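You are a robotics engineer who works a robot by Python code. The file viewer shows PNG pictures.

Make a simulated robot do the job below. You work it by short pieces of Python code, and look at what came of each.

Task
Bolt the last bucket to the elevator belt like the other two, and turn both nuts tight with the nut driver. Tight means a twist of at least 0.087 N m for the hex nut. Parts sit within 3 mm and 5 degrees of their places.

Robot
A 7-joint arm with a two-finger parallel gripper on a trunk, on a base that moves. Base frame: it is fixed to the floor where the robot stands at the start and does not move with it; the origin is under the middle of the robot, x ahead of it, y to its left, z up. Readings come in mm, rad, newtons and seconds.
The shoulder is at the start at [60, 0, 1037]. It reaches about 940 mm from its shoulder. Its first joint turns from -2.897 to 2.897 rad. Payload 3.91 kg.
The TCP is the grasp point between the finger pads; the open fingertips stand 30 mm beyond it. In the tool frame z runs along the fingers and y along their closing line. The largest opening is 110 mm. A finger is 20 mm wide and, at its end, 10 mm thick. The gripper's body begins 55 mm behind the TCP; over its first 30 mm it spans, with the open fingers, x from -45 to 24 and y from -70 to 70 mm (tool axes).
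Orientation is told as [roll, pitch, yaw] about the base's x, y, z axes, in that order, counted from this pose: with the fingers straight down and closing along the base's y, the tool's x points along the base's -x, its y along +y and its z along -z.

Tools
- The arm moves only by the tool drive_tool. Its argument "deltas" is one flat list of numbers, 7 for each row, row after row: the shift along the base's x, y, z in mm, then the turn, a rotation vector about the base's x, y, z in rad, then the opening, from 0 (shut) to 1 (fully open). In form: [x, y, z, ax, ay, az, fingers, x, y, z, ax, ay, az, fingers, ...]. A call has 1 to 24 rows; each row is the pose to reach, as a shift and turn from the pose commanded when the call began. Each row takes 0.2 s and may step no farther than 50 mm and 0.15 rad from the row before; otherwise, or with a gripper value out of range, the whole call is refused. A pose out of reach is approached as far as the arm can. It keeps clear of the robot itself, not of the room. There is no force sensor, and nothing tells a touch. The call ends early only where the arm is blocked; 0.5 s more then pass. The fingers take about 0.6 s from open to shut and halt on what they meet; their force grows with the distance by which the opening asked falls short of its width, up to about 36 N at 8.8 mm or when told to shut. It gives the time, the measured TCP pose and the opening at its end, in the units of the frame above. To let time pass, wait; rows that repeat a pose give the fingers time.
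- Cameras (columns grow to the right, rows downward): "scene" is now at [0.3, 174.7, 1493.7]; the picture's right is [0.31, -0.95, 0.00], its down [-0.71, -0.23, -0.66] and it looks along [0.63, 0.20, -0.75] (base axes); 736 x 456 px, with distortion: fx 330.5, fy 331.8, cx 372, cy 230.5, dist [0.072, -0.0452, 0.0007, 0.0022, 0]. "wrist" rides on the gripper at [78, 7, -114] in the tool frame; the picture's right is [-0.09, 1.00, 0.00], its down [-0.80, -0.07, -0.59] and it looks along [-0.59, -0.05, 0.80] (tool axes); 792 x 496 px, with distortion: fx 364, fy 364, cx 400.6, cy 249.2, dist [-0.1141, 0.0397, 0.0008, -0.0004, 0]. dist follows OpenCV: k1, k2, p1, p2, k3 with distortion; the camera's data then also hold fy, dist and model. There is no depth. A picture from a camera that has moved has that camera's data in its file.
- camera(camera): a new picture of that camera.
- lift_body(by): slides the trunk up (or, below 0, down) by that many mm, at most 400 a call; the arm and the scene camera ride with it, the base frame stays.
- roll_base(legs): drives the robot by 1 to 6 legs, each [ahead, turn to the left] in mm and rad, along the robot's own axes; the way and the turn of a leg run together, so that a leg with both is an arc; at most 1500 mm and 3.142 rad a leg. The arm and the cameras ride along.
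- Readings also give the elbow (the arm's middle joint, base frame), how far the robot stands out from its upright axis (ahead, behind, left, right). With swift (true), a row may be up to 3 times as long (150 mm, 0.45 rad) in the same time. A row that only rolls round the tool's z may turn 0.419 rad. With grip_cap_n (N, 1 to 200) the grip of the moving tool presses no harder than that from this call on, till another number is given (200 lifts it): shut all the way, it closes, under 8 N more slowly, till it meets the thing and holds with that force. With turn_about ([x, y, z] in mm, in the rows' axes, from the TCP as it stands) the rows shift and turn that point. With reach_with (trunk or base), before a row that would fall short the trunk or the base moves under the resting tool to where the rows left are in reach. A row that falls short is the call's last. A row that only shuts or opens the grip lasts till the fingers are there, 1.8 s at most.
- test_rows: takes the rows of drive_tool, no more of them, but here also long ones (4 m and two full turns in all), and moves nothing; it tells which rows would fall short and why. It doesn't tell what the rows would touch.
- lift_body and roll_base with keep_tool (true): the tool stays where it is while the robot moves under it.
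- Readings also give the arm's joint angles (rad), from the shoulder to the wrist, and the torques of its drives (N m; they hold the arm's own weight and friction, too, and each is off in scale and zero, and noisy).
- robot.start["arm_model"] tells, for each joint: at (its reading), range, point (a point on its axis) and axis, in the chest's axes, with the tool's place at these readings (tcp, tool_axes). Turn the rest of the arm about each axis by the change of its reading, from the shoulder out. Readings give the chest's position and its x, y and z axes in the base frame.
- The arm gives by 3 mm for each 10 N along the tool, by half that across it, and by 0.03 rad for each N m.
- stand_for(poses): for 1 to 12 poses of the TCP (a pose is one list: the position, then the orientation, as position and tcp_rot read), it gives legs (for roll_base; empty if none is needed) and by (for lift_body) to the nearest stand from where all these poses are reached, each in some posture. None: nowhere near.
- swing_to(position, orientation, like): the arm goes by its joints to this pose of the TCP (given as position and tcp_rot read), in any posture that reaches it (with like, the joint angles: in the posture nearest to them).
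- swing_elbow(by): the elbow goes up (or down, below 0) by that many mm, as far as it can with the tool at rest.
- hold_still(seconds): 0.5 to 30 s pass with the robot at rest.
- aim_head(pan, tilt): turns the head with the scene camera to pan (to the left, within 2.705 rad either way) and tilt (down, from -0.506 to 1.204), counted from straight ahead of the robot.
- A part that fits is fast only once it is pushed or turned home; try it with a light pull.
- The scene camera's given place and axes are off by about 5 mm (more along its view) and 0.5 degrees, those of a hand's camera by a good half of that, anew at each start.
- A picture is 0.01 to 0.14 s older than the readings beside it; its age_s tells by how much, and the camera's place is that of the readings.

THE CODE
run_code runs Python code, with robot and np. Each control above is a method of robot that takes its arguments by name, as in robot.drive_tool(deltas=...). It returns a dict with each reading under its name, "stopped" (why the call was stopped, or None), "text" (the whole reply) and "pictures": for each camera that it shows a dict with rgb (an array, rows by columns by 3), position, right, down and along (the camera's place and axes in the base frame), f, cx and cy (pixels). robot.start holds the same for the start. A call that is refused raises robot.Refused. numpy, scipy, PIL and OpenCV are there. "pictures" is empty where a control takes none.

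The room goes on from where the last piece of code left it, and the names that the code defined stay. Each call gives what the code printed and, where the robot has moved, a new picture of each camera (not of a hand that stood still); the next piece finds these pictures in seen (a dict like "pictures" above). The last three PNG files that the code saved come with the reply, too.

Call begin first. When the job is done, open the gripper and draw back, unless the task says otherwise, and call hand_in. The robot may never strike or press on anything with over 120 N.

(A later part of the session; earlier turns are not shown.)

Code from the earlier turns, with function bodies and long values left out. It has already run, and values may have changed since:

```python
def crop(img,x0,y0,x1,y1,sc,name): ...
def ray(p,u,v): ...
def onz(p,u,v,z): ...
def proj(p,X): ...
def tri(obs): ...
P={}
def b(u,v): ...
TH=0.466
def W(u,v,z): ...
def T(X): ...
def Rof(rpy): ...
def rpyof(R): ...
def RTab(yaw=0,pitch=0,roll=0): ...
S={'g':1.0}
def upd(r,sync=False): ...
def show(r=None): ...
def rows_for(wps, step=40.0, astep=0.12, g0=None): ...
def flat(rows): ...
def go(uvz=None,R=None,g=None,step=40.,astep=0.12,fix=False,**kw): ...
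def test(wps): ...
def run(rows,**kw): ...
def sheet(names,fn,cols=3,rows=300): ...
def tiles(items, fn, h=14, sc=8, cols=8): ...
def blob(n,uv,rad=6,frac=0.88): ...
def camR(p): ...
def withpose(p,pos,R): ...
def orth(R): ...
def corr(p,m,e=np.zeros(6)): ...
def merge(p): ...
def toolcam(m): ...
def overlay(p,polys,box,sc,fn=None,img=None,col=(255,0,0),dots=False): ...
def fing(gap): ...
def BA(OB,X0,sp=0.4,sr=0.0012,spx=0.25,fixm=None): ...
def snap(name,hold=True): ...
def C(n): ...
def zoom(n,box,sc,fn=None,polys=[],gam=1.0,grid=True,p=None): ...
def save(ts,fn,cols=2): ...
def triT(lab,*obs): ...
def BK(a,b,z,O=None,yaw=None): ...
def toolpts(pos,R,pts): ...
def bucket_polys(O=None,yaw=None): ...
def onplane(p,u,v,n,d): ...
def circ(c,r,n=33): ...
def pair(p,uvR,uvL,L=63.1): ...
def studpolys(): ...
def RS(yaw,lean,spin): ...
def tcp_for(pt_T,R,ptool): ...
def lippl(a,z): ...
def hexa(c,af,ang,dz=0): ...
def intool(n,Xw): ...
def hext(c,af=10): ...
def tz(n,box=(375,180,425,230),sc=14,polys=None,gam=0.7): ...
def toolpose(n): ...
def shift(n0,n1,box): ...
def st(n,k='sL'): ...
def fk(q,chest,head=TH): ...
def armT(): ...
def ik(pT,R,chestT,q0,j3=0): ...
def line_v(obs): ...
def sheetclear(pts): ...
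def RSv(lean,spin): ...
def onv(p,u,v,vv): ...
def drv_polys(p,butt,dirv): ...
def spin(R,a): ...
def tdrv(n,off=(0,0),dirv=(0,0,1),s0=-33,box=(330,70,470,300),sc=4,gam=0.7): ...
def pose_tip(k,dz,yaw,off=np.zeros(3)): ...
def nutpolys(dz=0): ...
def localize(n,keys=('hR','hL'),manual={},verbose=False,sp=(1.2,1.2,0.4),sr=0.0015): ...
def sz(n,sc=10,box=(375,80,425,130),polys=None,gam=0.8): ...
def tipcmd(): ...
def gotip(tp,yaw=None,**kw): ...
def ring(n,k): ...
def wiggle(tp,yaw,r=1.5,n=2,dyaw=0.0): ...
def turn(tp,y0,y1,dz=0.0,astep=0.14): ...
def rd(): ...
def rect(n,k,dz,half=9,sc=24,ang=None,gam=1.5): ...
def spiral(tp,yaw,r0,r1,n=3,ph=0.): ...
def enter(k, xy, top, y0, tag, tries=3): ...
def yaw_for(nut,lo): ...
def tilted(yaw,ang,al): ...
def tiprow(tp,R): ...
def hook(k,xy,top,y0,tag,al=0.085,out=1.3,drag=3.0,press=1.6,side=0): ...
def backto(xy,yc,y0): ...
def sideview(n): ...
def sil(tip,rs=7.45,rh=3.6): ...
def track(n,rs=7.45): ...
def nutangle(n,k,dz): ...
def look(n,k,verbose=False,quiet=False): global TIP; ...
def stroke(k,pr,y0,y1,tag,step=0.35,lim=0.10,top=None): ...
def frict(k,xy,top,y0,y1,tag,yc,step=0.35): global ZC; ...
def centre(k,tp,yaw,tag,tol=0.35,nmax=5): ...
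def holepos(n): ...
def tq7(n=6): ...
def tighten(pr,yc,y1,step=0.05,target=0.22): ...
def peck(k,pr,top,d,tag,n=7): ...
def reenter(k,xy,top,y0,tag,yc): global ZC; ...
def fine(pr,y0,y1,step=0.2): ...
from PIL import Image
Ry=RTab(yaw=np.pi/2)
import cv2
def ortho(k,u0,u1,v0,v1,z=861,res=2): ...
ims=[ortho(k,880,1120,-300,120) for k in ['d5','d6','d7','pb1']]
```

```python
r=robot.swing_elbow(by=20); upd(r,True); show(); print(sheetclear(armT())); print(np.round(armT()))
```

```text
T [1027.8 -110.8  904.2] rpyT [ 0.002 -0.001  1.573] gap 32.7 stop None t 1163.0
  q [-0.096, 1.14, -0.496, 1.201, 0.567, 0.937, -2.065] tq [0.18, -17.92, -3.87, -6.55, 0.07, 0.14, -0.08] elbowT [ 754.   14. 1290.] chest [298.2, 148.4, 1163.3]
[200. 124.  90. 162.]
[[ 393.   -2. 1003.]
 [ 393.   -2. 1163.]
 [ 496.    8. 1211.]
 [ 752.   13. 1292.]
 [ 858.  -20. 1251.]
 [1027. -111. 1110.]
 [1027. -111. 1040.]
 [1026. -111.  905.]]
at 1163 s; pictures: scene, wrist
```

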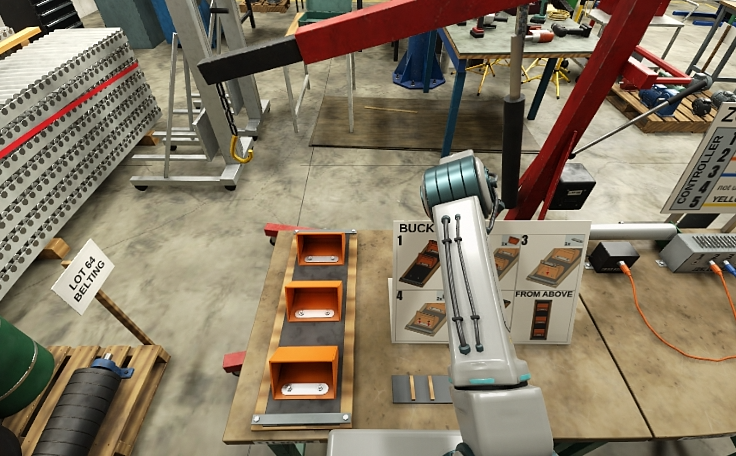

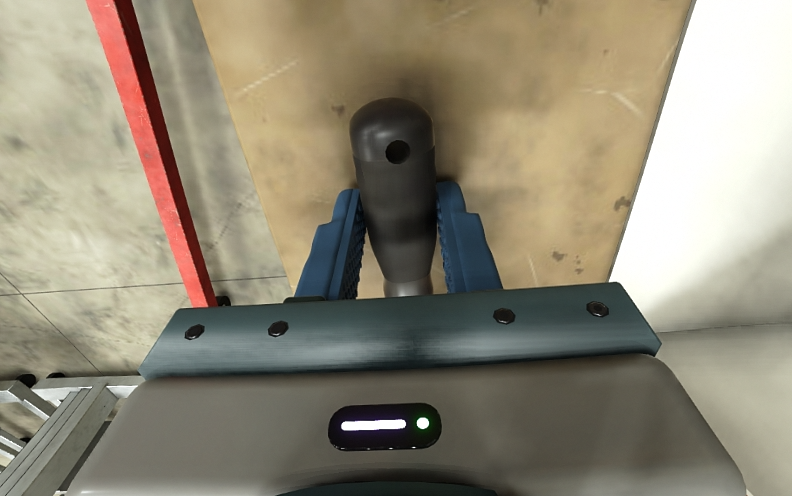

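```python
print(T(S['cp']))
for z in (900,897.5,896,895):
    go((1026.3,-110,z),Ry,0,step=4); show(); print(sheetclear(armT()))
```

```text
[1027.797 -110.823  904.2  ]
T [1025.1 -109.   900.6] rpyT [ 0.002 -0.003  1.573] gap 32.7 stop None t 1163.9
  q [-0.098, 1.141, -0.492, 1.208, 0.571, 0.93, -2.068] tq [0.32, -17.62, -4.22, -6.77, 0.04, 0.12, 0.0] elbowT [ 753.   14. 1292.] chest [298.2, 148.6, 1163.3]
[200. 123.  88. 161.]
T [1025.3 -107.9  897.9] rpyT [ 0.004 -0.003  1.573] gap 32.7 stop None t 1164.4
  q [-0.096, 1.147, -0.49, 1.206, 0.572, 0.925, -2.068] tq [0.26, -18.13, -4.28, -6.55, 0.09, 0.08, -0.04] elbowT [ 753.   12. 1290.] chest [298.3, 148.7, 1163.3]
[197. 120.  86. 161.]
T [1025.3 -108.2  896. ] rpyT [ 0.002 -0.004  1.573] gap 32.7 stop None t 1164.9
  q [-0.094, 1.148, -0.489, 1.204, 0.572, 0.925, -2.068] tq [0.23, -18.08, -4.16, -6.49, -0.03, 0.04, -0.01] elbowT [ 755.   13. 1290.] chest [298.2, 148.7, 1163.3]
[197. 120.  86. 162.]
T [1024.6 -108.1  896.2] rpyT [ 0.002 -0.003  1.573] gap 32.7 stop None t 1165.6
  q [-0.096, 1.148, -0.489, 1.21, 0.572, 0.922, -2.068] tq [0.21, -17.74, -4.36, -5.8, -0.08, 0.01, -0.01] elbowT [ 755.   13. 1290.] chest [298.1, 148.5, 1163.3]
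[197. 119.  85. 161.]
at 1166 s; pictures: scene, wrist
```

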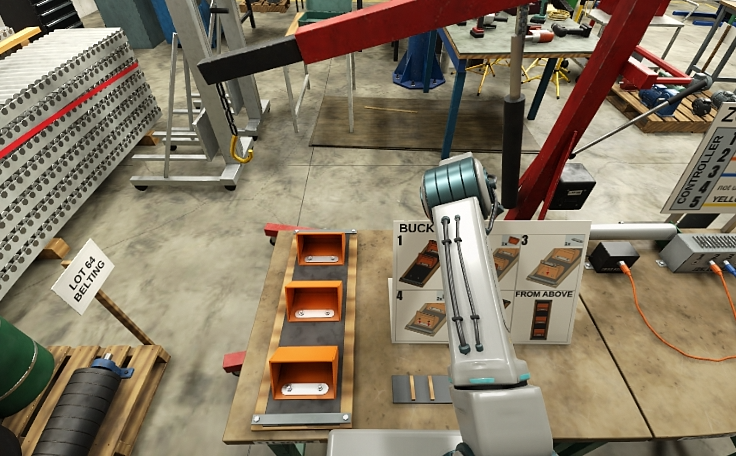

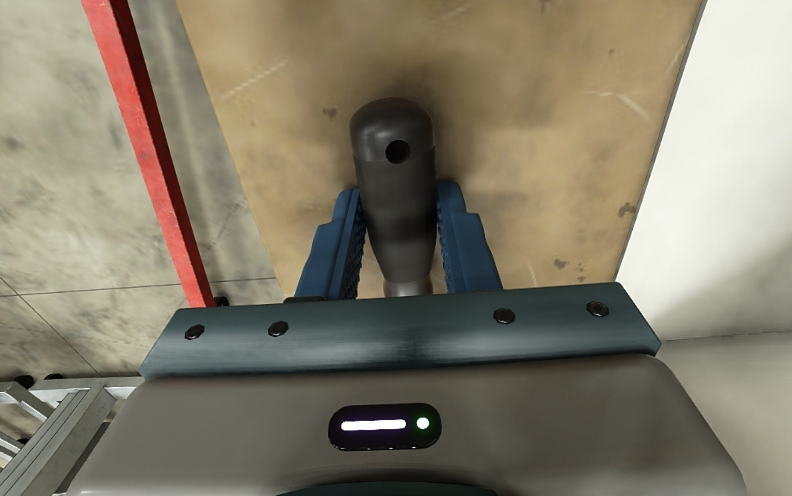

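```python
go((1026.3,-110,894),Ry,0,step=4); show()
go(None,None,31/110); go(None,None,36.5/110); robot.hold_still(seconds=0.8); show()
snap('pb2')
go(None,None,43/110); robot.hold_still(seconds=1.5); show()
snap('pb3')
Image.fromarray(np.hstack([P['pb2']['rgb'][60:320,270:530],P['pb3']['rgb'][60:320,270:530]])).save('/tmp/o.png')
```

```text
T [1024.5 -108.   895.8] rpyT [ 0.002 -0.001  1.572] gap 32.7 stop None t 1165.9
  q [-0.096, 1.148, -0.489, 1.21, 0.571, 0.92, -2.066] tq [-0.47, -16.97, -4.34, -5.86, -0.14, -0.11, 0.04] elbowT [ 755.   13. 1290.] chest [298.0, 148.5, 1163.3]
T [1024.3 -107.8  894.6] rpyT [ 0.002 -0.001  1.573] gap 36.2 stop None t 1166.8
  q [-0.096, 1.15, -0.489, 1.21, 0.572, 0.918, -2.066] tq [0.2, -18.0, -4.4, -6.19, -0.02, 0.05, -0.06] elbowT [ 752.   14. 1288.] chest [298.0, 148.6, 1163.3]
T [1024.5 -107.8  894.7] rpyT [ 0.002 -0.001  1.572] gap 43.1 stop None t 1168.7
  q [-0.096, 1.15, -0.489, 1.208, 0.571, 0.918, -2.066] tq [0.14, -17.3, -4.4, -6.24, 0.01, 0.09, -0.04] elbowT [ 751.   16. 1287.] chest [298.1, 148.6, 1163.3]
at 1171 s; pictures: scene, wrist, o.png
```

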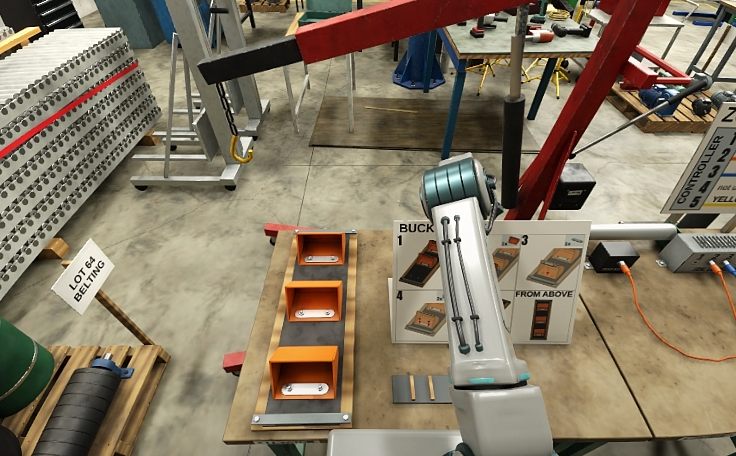

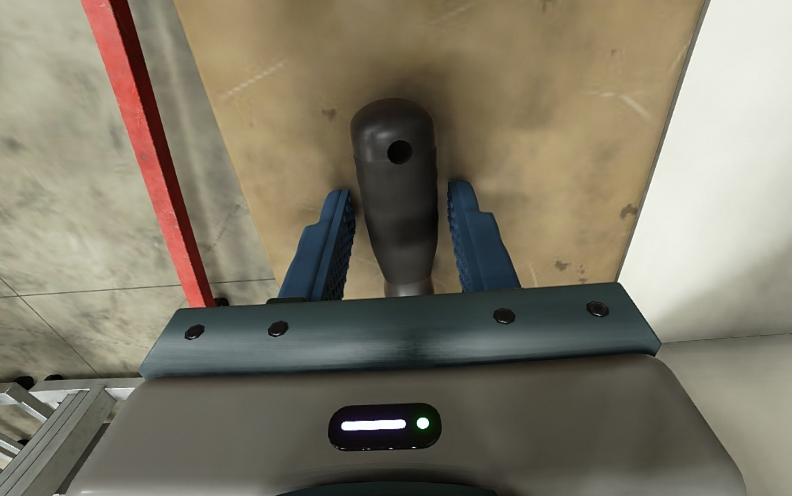

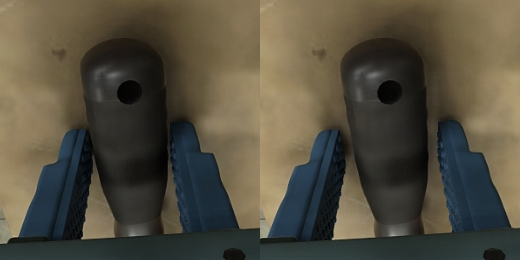

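```python
go(None,None,56/110)
go((1026.3,-110,930),Ry,56/110,step=8); show()
robot.hold_still(seconds=2)
snap('pb4')
go((1026,-110,1010),Ry,1.0,step=20); show(); print(sheetclear(armT()))
go((1026,-20,1040),Ry,1.0,step=20); show(); print(sheetclear(armT()))
snap('pb5')
ims=[ortho(k,880,1120,-300,120,z=873) for k in ['d7','d5','pb4','pb5']]
Image.fromarray(np.vstack([np.hstack(ims[:2]),np.hstack(ims[2:])])).save('/tmp/o.png')
```

```text
T [1024.1 -108.8  931.2] rpyT [ 0.002 -0.001  1.573] gap 56.2 stop None t 1172.7
  q [-0.101, 1.089, -0.497, 1.22, 0.543, 0.963, -2.054] tq [0.09, -17.38, -3.93, -6.71, -0.06, 0.13, -0.04] elbowT [ 742.   16. 1314.] chest [298.0, 148.5, 1163.3]
T [1024.7 -108.8 1010.1] rpyT [ 0.002 -0.001  1.573] gap 109.8 stop None t 1176.6
  q [-0.11, 0.965, -0.517, 1.216, 0.48, 1.08, -2.019] tq [0.07, -16.44, -3.8, -6.75, -0.02, 0.1, -0.02] elbowT [ 723.   17. 1353.] chest [298.0, 148.6, 1163.3]
[267. 205. 158. 158.]
T [1024.5  -17.8 1040.5] rpyT [0.002 0.001 1.57 ] gap 109.8 stop None t 1178.1
  q [-0.271, 0.906, -0.536, 1.246, 0.466, 1.114, -1.876] tq [0.56, -16.11, -3.71, -7.21, 0.0, 0.16, -0.06] elbowT [ 705.   66. 1370.] chest [298.2, 149.1, 1161.0]
[291. 228. 178. 158.]
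at 1179 s; pictures: scene, wrist, o.png
```

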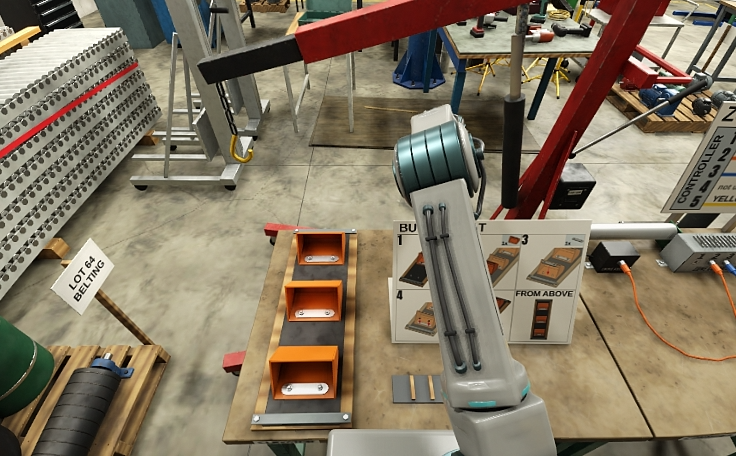

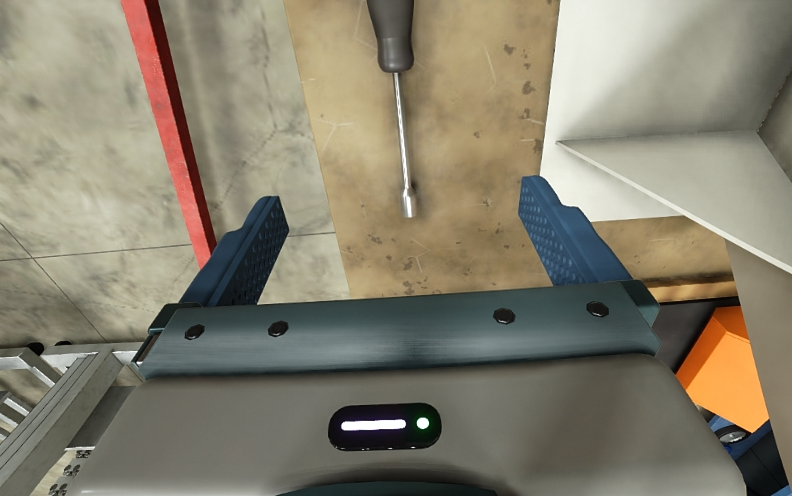

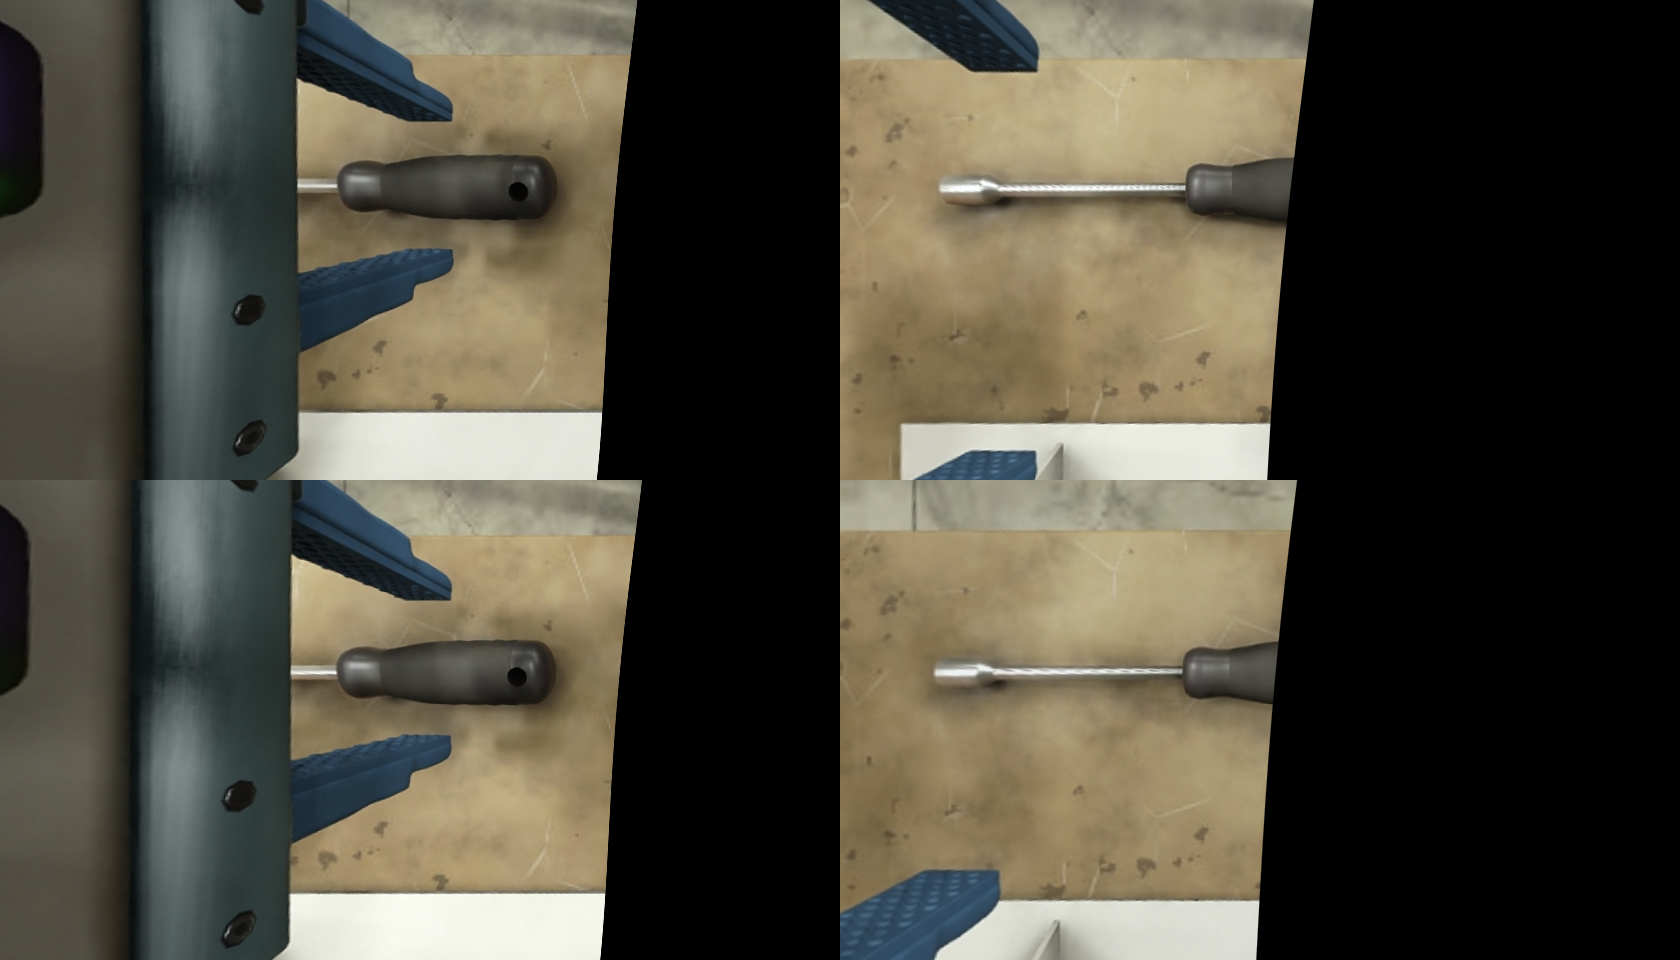

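```python
go((1015,-20,1220),Ry,1.0,step=25); show(); print(sheetclear(armT()))
go((780,20,1230),Ry,1.0,step=30); show()
r=robot.roll_base(legs=[[-200,0]]); upd(r,True); show()
go((600,200,1200),RTab(),1.0,step=30,astep=0.12); show()
```

```text
T [1013.1  -19.2 1220.8] rpyT [ 0.004 -0.001  1.57 ] gap 109.8 stop None t 1180.6
  q [-0.272, 0.744, -0.609, 1.021, 0.4, 1.485, -1.815] tq [-0.26, -15.79, -3.43, -7.89, -0.06, 0.03, -0.09] elbowT [ 668.   53. 1421.] chest [298.8, 148.9, 1162.4]
[349. 329. 310. 174.]
T [ 777.1   21.  1229.6] rpyT [ 0.001 -0.001  1.57 ] gap 109.8 stop None t 1182.6
  q [-0.696, 0.038, -0.651, 1.953, 0.026, 1.157, -1.541] tq [0.03, -5.56, -0.72, -8.58, 0.05, 0.13, -0.09] elbowT [ 441.    9. 1543.] chest [298.9, 148.9, 1162.0]
T [ 577.9   23.2 1229.5] rpyT [ 0.004 -0.001  1.572] gap 109.8 stop None t 1184.6
  q [-0.695, 0.042, -0.651, 1.95, 0.03, 1.161, -1.543] tq [-0.47, -6.31, -0.72, -7.96, -0.09, 0.11, -0.01] elbowT [ 243.   12. 1539.] chest [118.8, 60.7, 1161.7]
T [ 600.5  200.2 1200.7] rpyT [ 0.001  0.003 -0.001] gap 109.8 stop None t 1187.9
  q [-0.988, 0.271, -0.634, 1.792, 0.178, 1.134, 0.293] tq [0.21, -9.06, -1.88, -7.66, 0.11, 0.0, -0.04] elbowT [ 284.   96. 1519.] chest [118.6, 58.4, 1161.9]
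at 1188 s; pictures: scene, wrist
```

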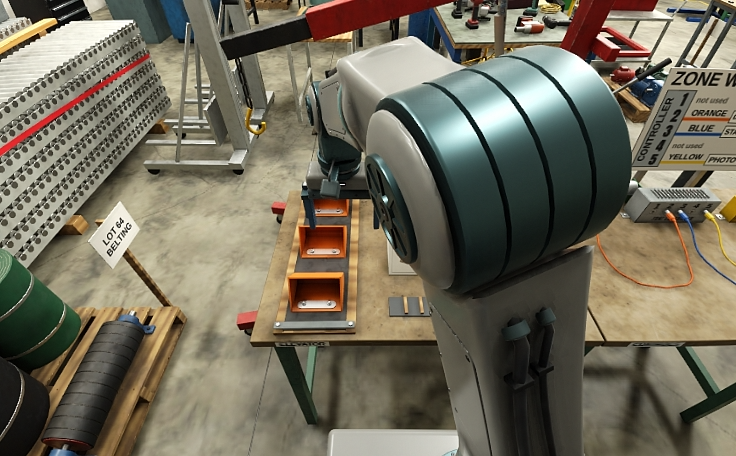

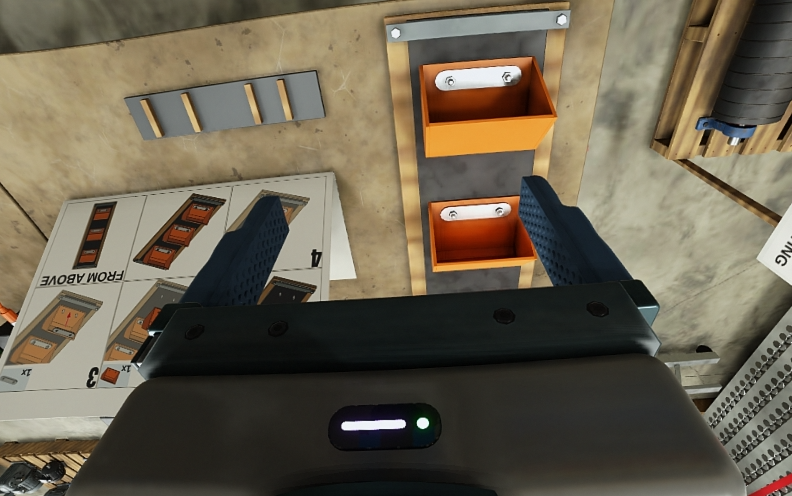

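```python
go((590,286,1060),RTab(pitch=-0.25),1.0,step=30); 
go((580,286,1005),RTab(pitch=-0.25),1.0,step=20); show()
snap('fin1')
go((590,286,1060),RTab(pitch=-0.25),1.0,step=30)
go((760,286,1060),RTab(pitch=-0.25),1.0,step=30)
go((760,286,1015),RTab(pitch=-0.25),1.0,step=20); show()
snap('fin2')
go((760,286,1080),RTab(pitch=-0.25),1.0,step=30)
a=P['fin1']['rgb']; b=P['fin2']['rgb']
def crop(im,box,sc=3): return np.array(Image.fromarray(im).crop(box).resize(((box[2]-box[0])*sc,(box[3]-box[1])*sc),Image.LANCZOS))
Image.fromarray(np.vstack([crop(a,(230,100,580,300),4),crop(b,(230,100,580,300),4)])).save('/tmp/o.png')
```

```text
T [ 578.8  285.6 1004.7] rpyT [-0.004 -0.25   0.002] gap 109.8 stop None t 1190.8
  q [-1.122, 0.564, -0.504, 2.054, 0.25, 0.401, 0.485] tq [0.36, -11.57, -3.0, -5.26, -0.03, -0.04, -0.05] elbowT [ 310.  198. 1465.] chest [118.9, 59.8, 1163.1]
T [ 759.9  285.2 1014.5] rpyT [-0.004 -0.251  0.002] gap 109.8 stop None t 1194.8
  q [-0.791, 0.829, -0.443, 1.471, 0.312, 0.691, 0.291] tq [-0.08, -15.93, -3.51, -6.99, -0.05, -0.11, -0.04] elbowT [ 416.  201. 1392.] chest [119.0, 59.8, 1163.2]
at 1196 s; pictures: scene, wrist, o.png
```

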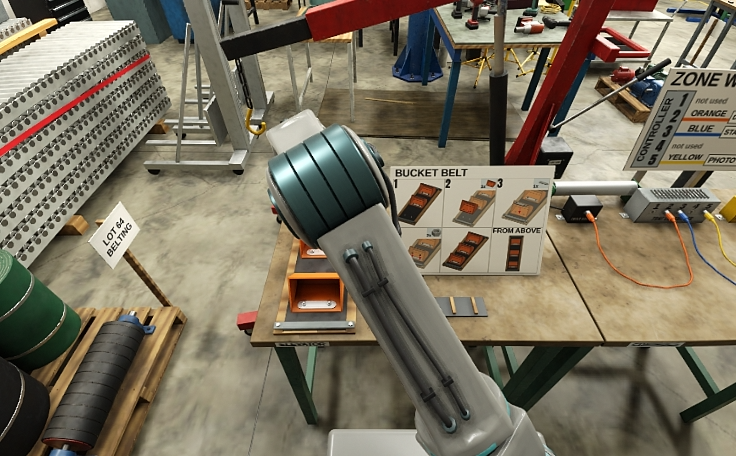

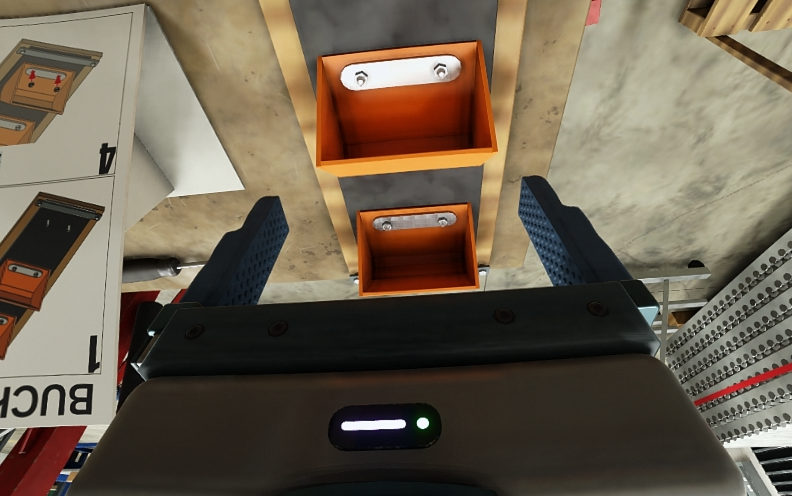

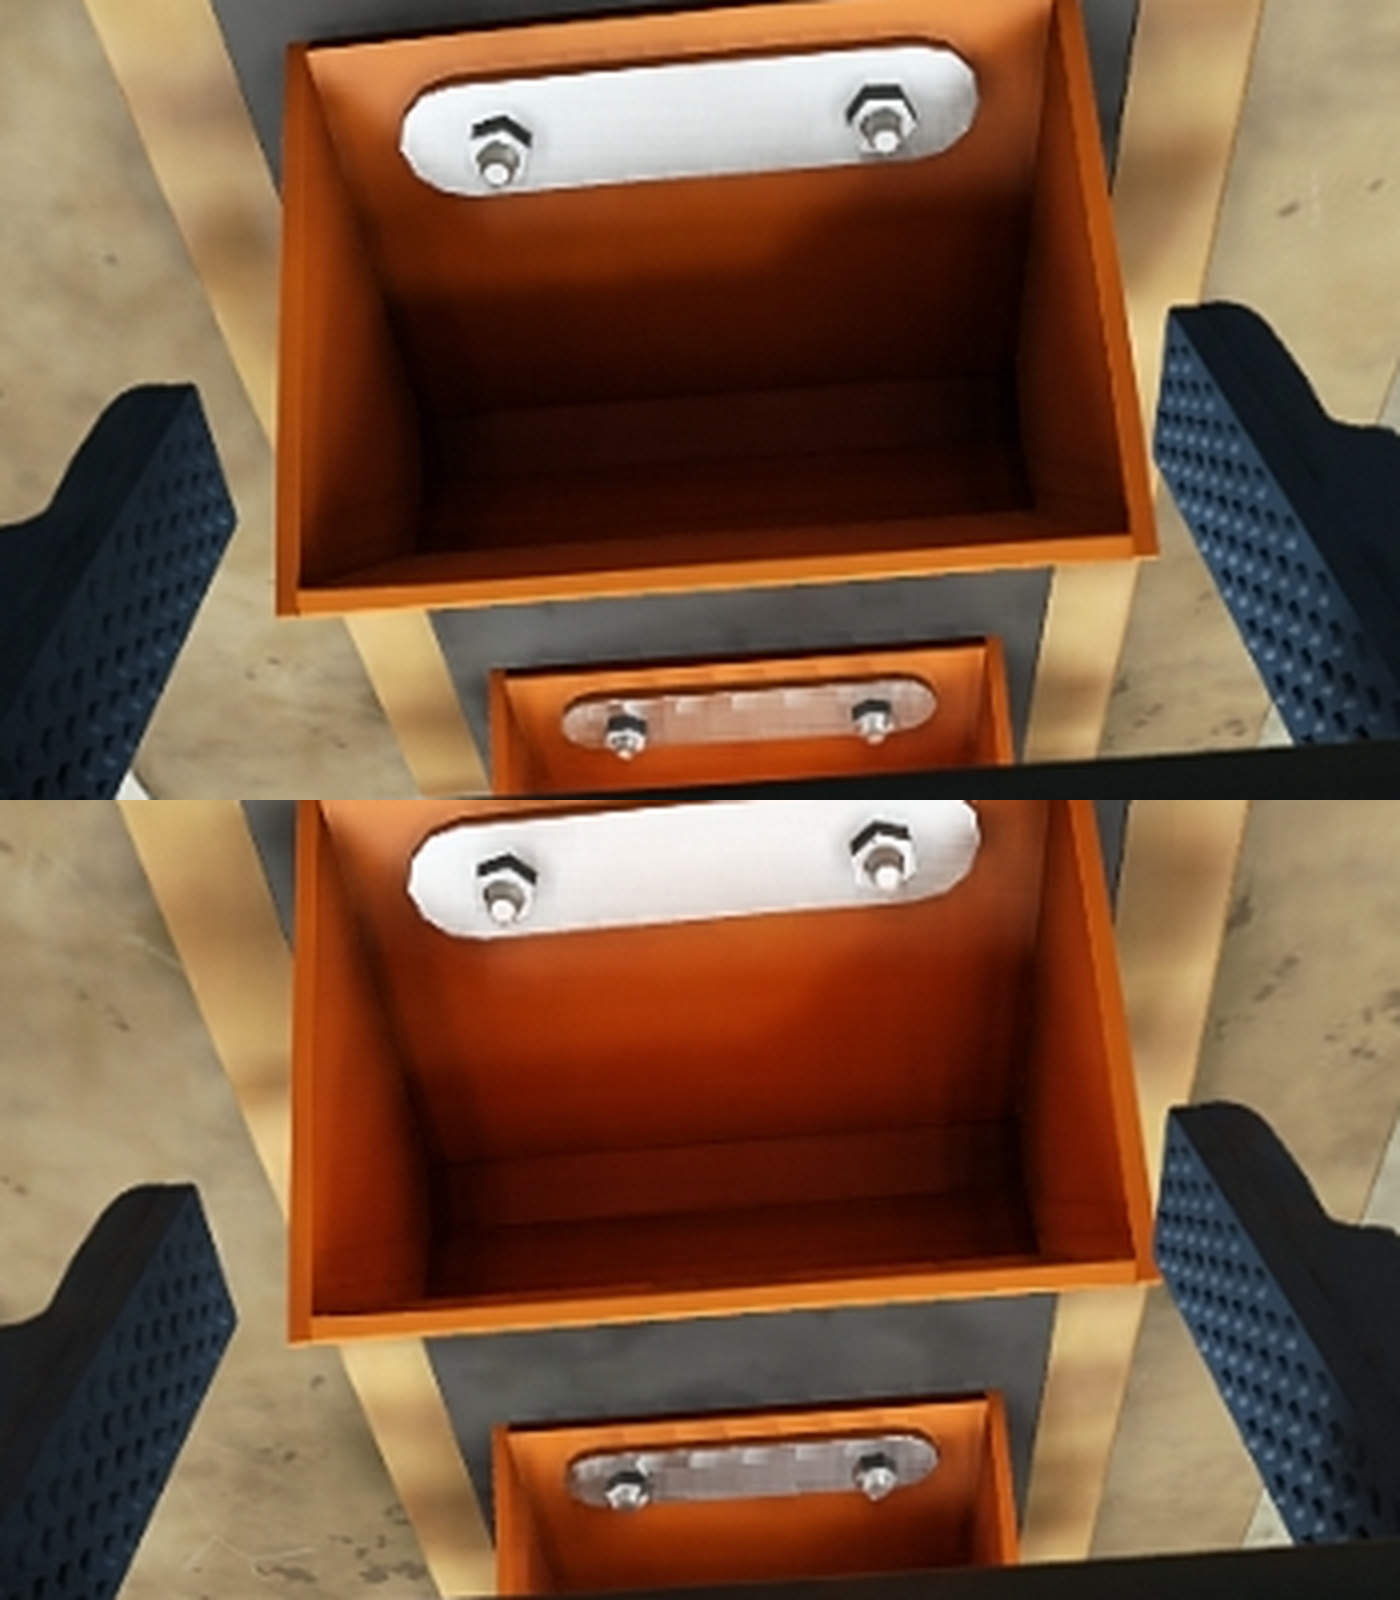

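```python
go((600,200,1200),RTab(),1.0,step=30); show()
r=robot.roll_base(legs=[[-130,0]]); upd(r,True); show()
go((430,-150,1200),RTab(),1.0,step=30); show()
robot.hold_still(seconds=1)
```

```text
T [ 599.3  198.7 1200.1] rpyT [ 0.003 -0.003  0.001] gap 109.8 stop None t 1198.3
  q [-0.918, 0.253, -0.543, 1.799, 0.143, 1.122, 0.323] tq [0.19, -9.05, -1.68, -8.14, -0.01, 0.18, -0.06] elbowT [ 284.   87. 1523.] chest [118.5, 59.2, 1161.9]
T [ 468.3  199.2 1200.9] rpyT [ 0.    -0.001  0.002] gap 109.8 stop None t 1199.8
  q [-0.915, 0.255, -0.543, 1.796, 0.145, 1.129, 0.319] tq [0.44, -8.88, -2.33, -7.64, -0.03, 0.0, -0.05] elbowT [ 158.   88. 1523.] chest [0.3, 1.2, 1161.3]
T [ 430.1 -150.8 1199.9] rpyT [ 0.001 -0.001  0.002] gap 109.8 stop None t 1202.7
  q [-0.367, 0.126, -0.813, 1.972, 0.106, 1.087, -0.499] tq [-0.27, -6.28, -1.06, -7.72, -0.08, 0.02, 0.01] elbowT [ 139.    0. 1534.] chest [1.5, 1.6, 1162.6]
at 1204 s; pictures: scene, wrist
```

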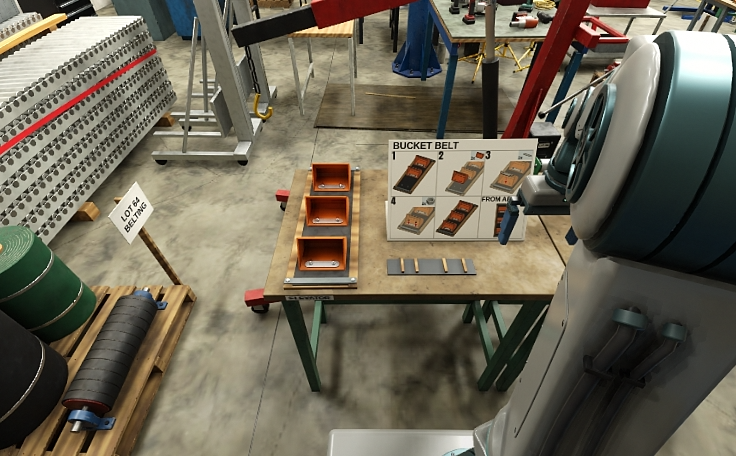

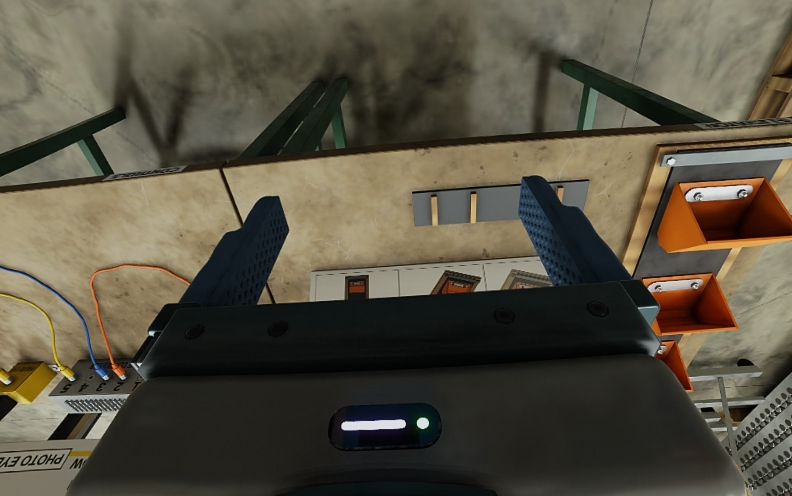

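Request:
hand_in()

```text
Handed in.
```

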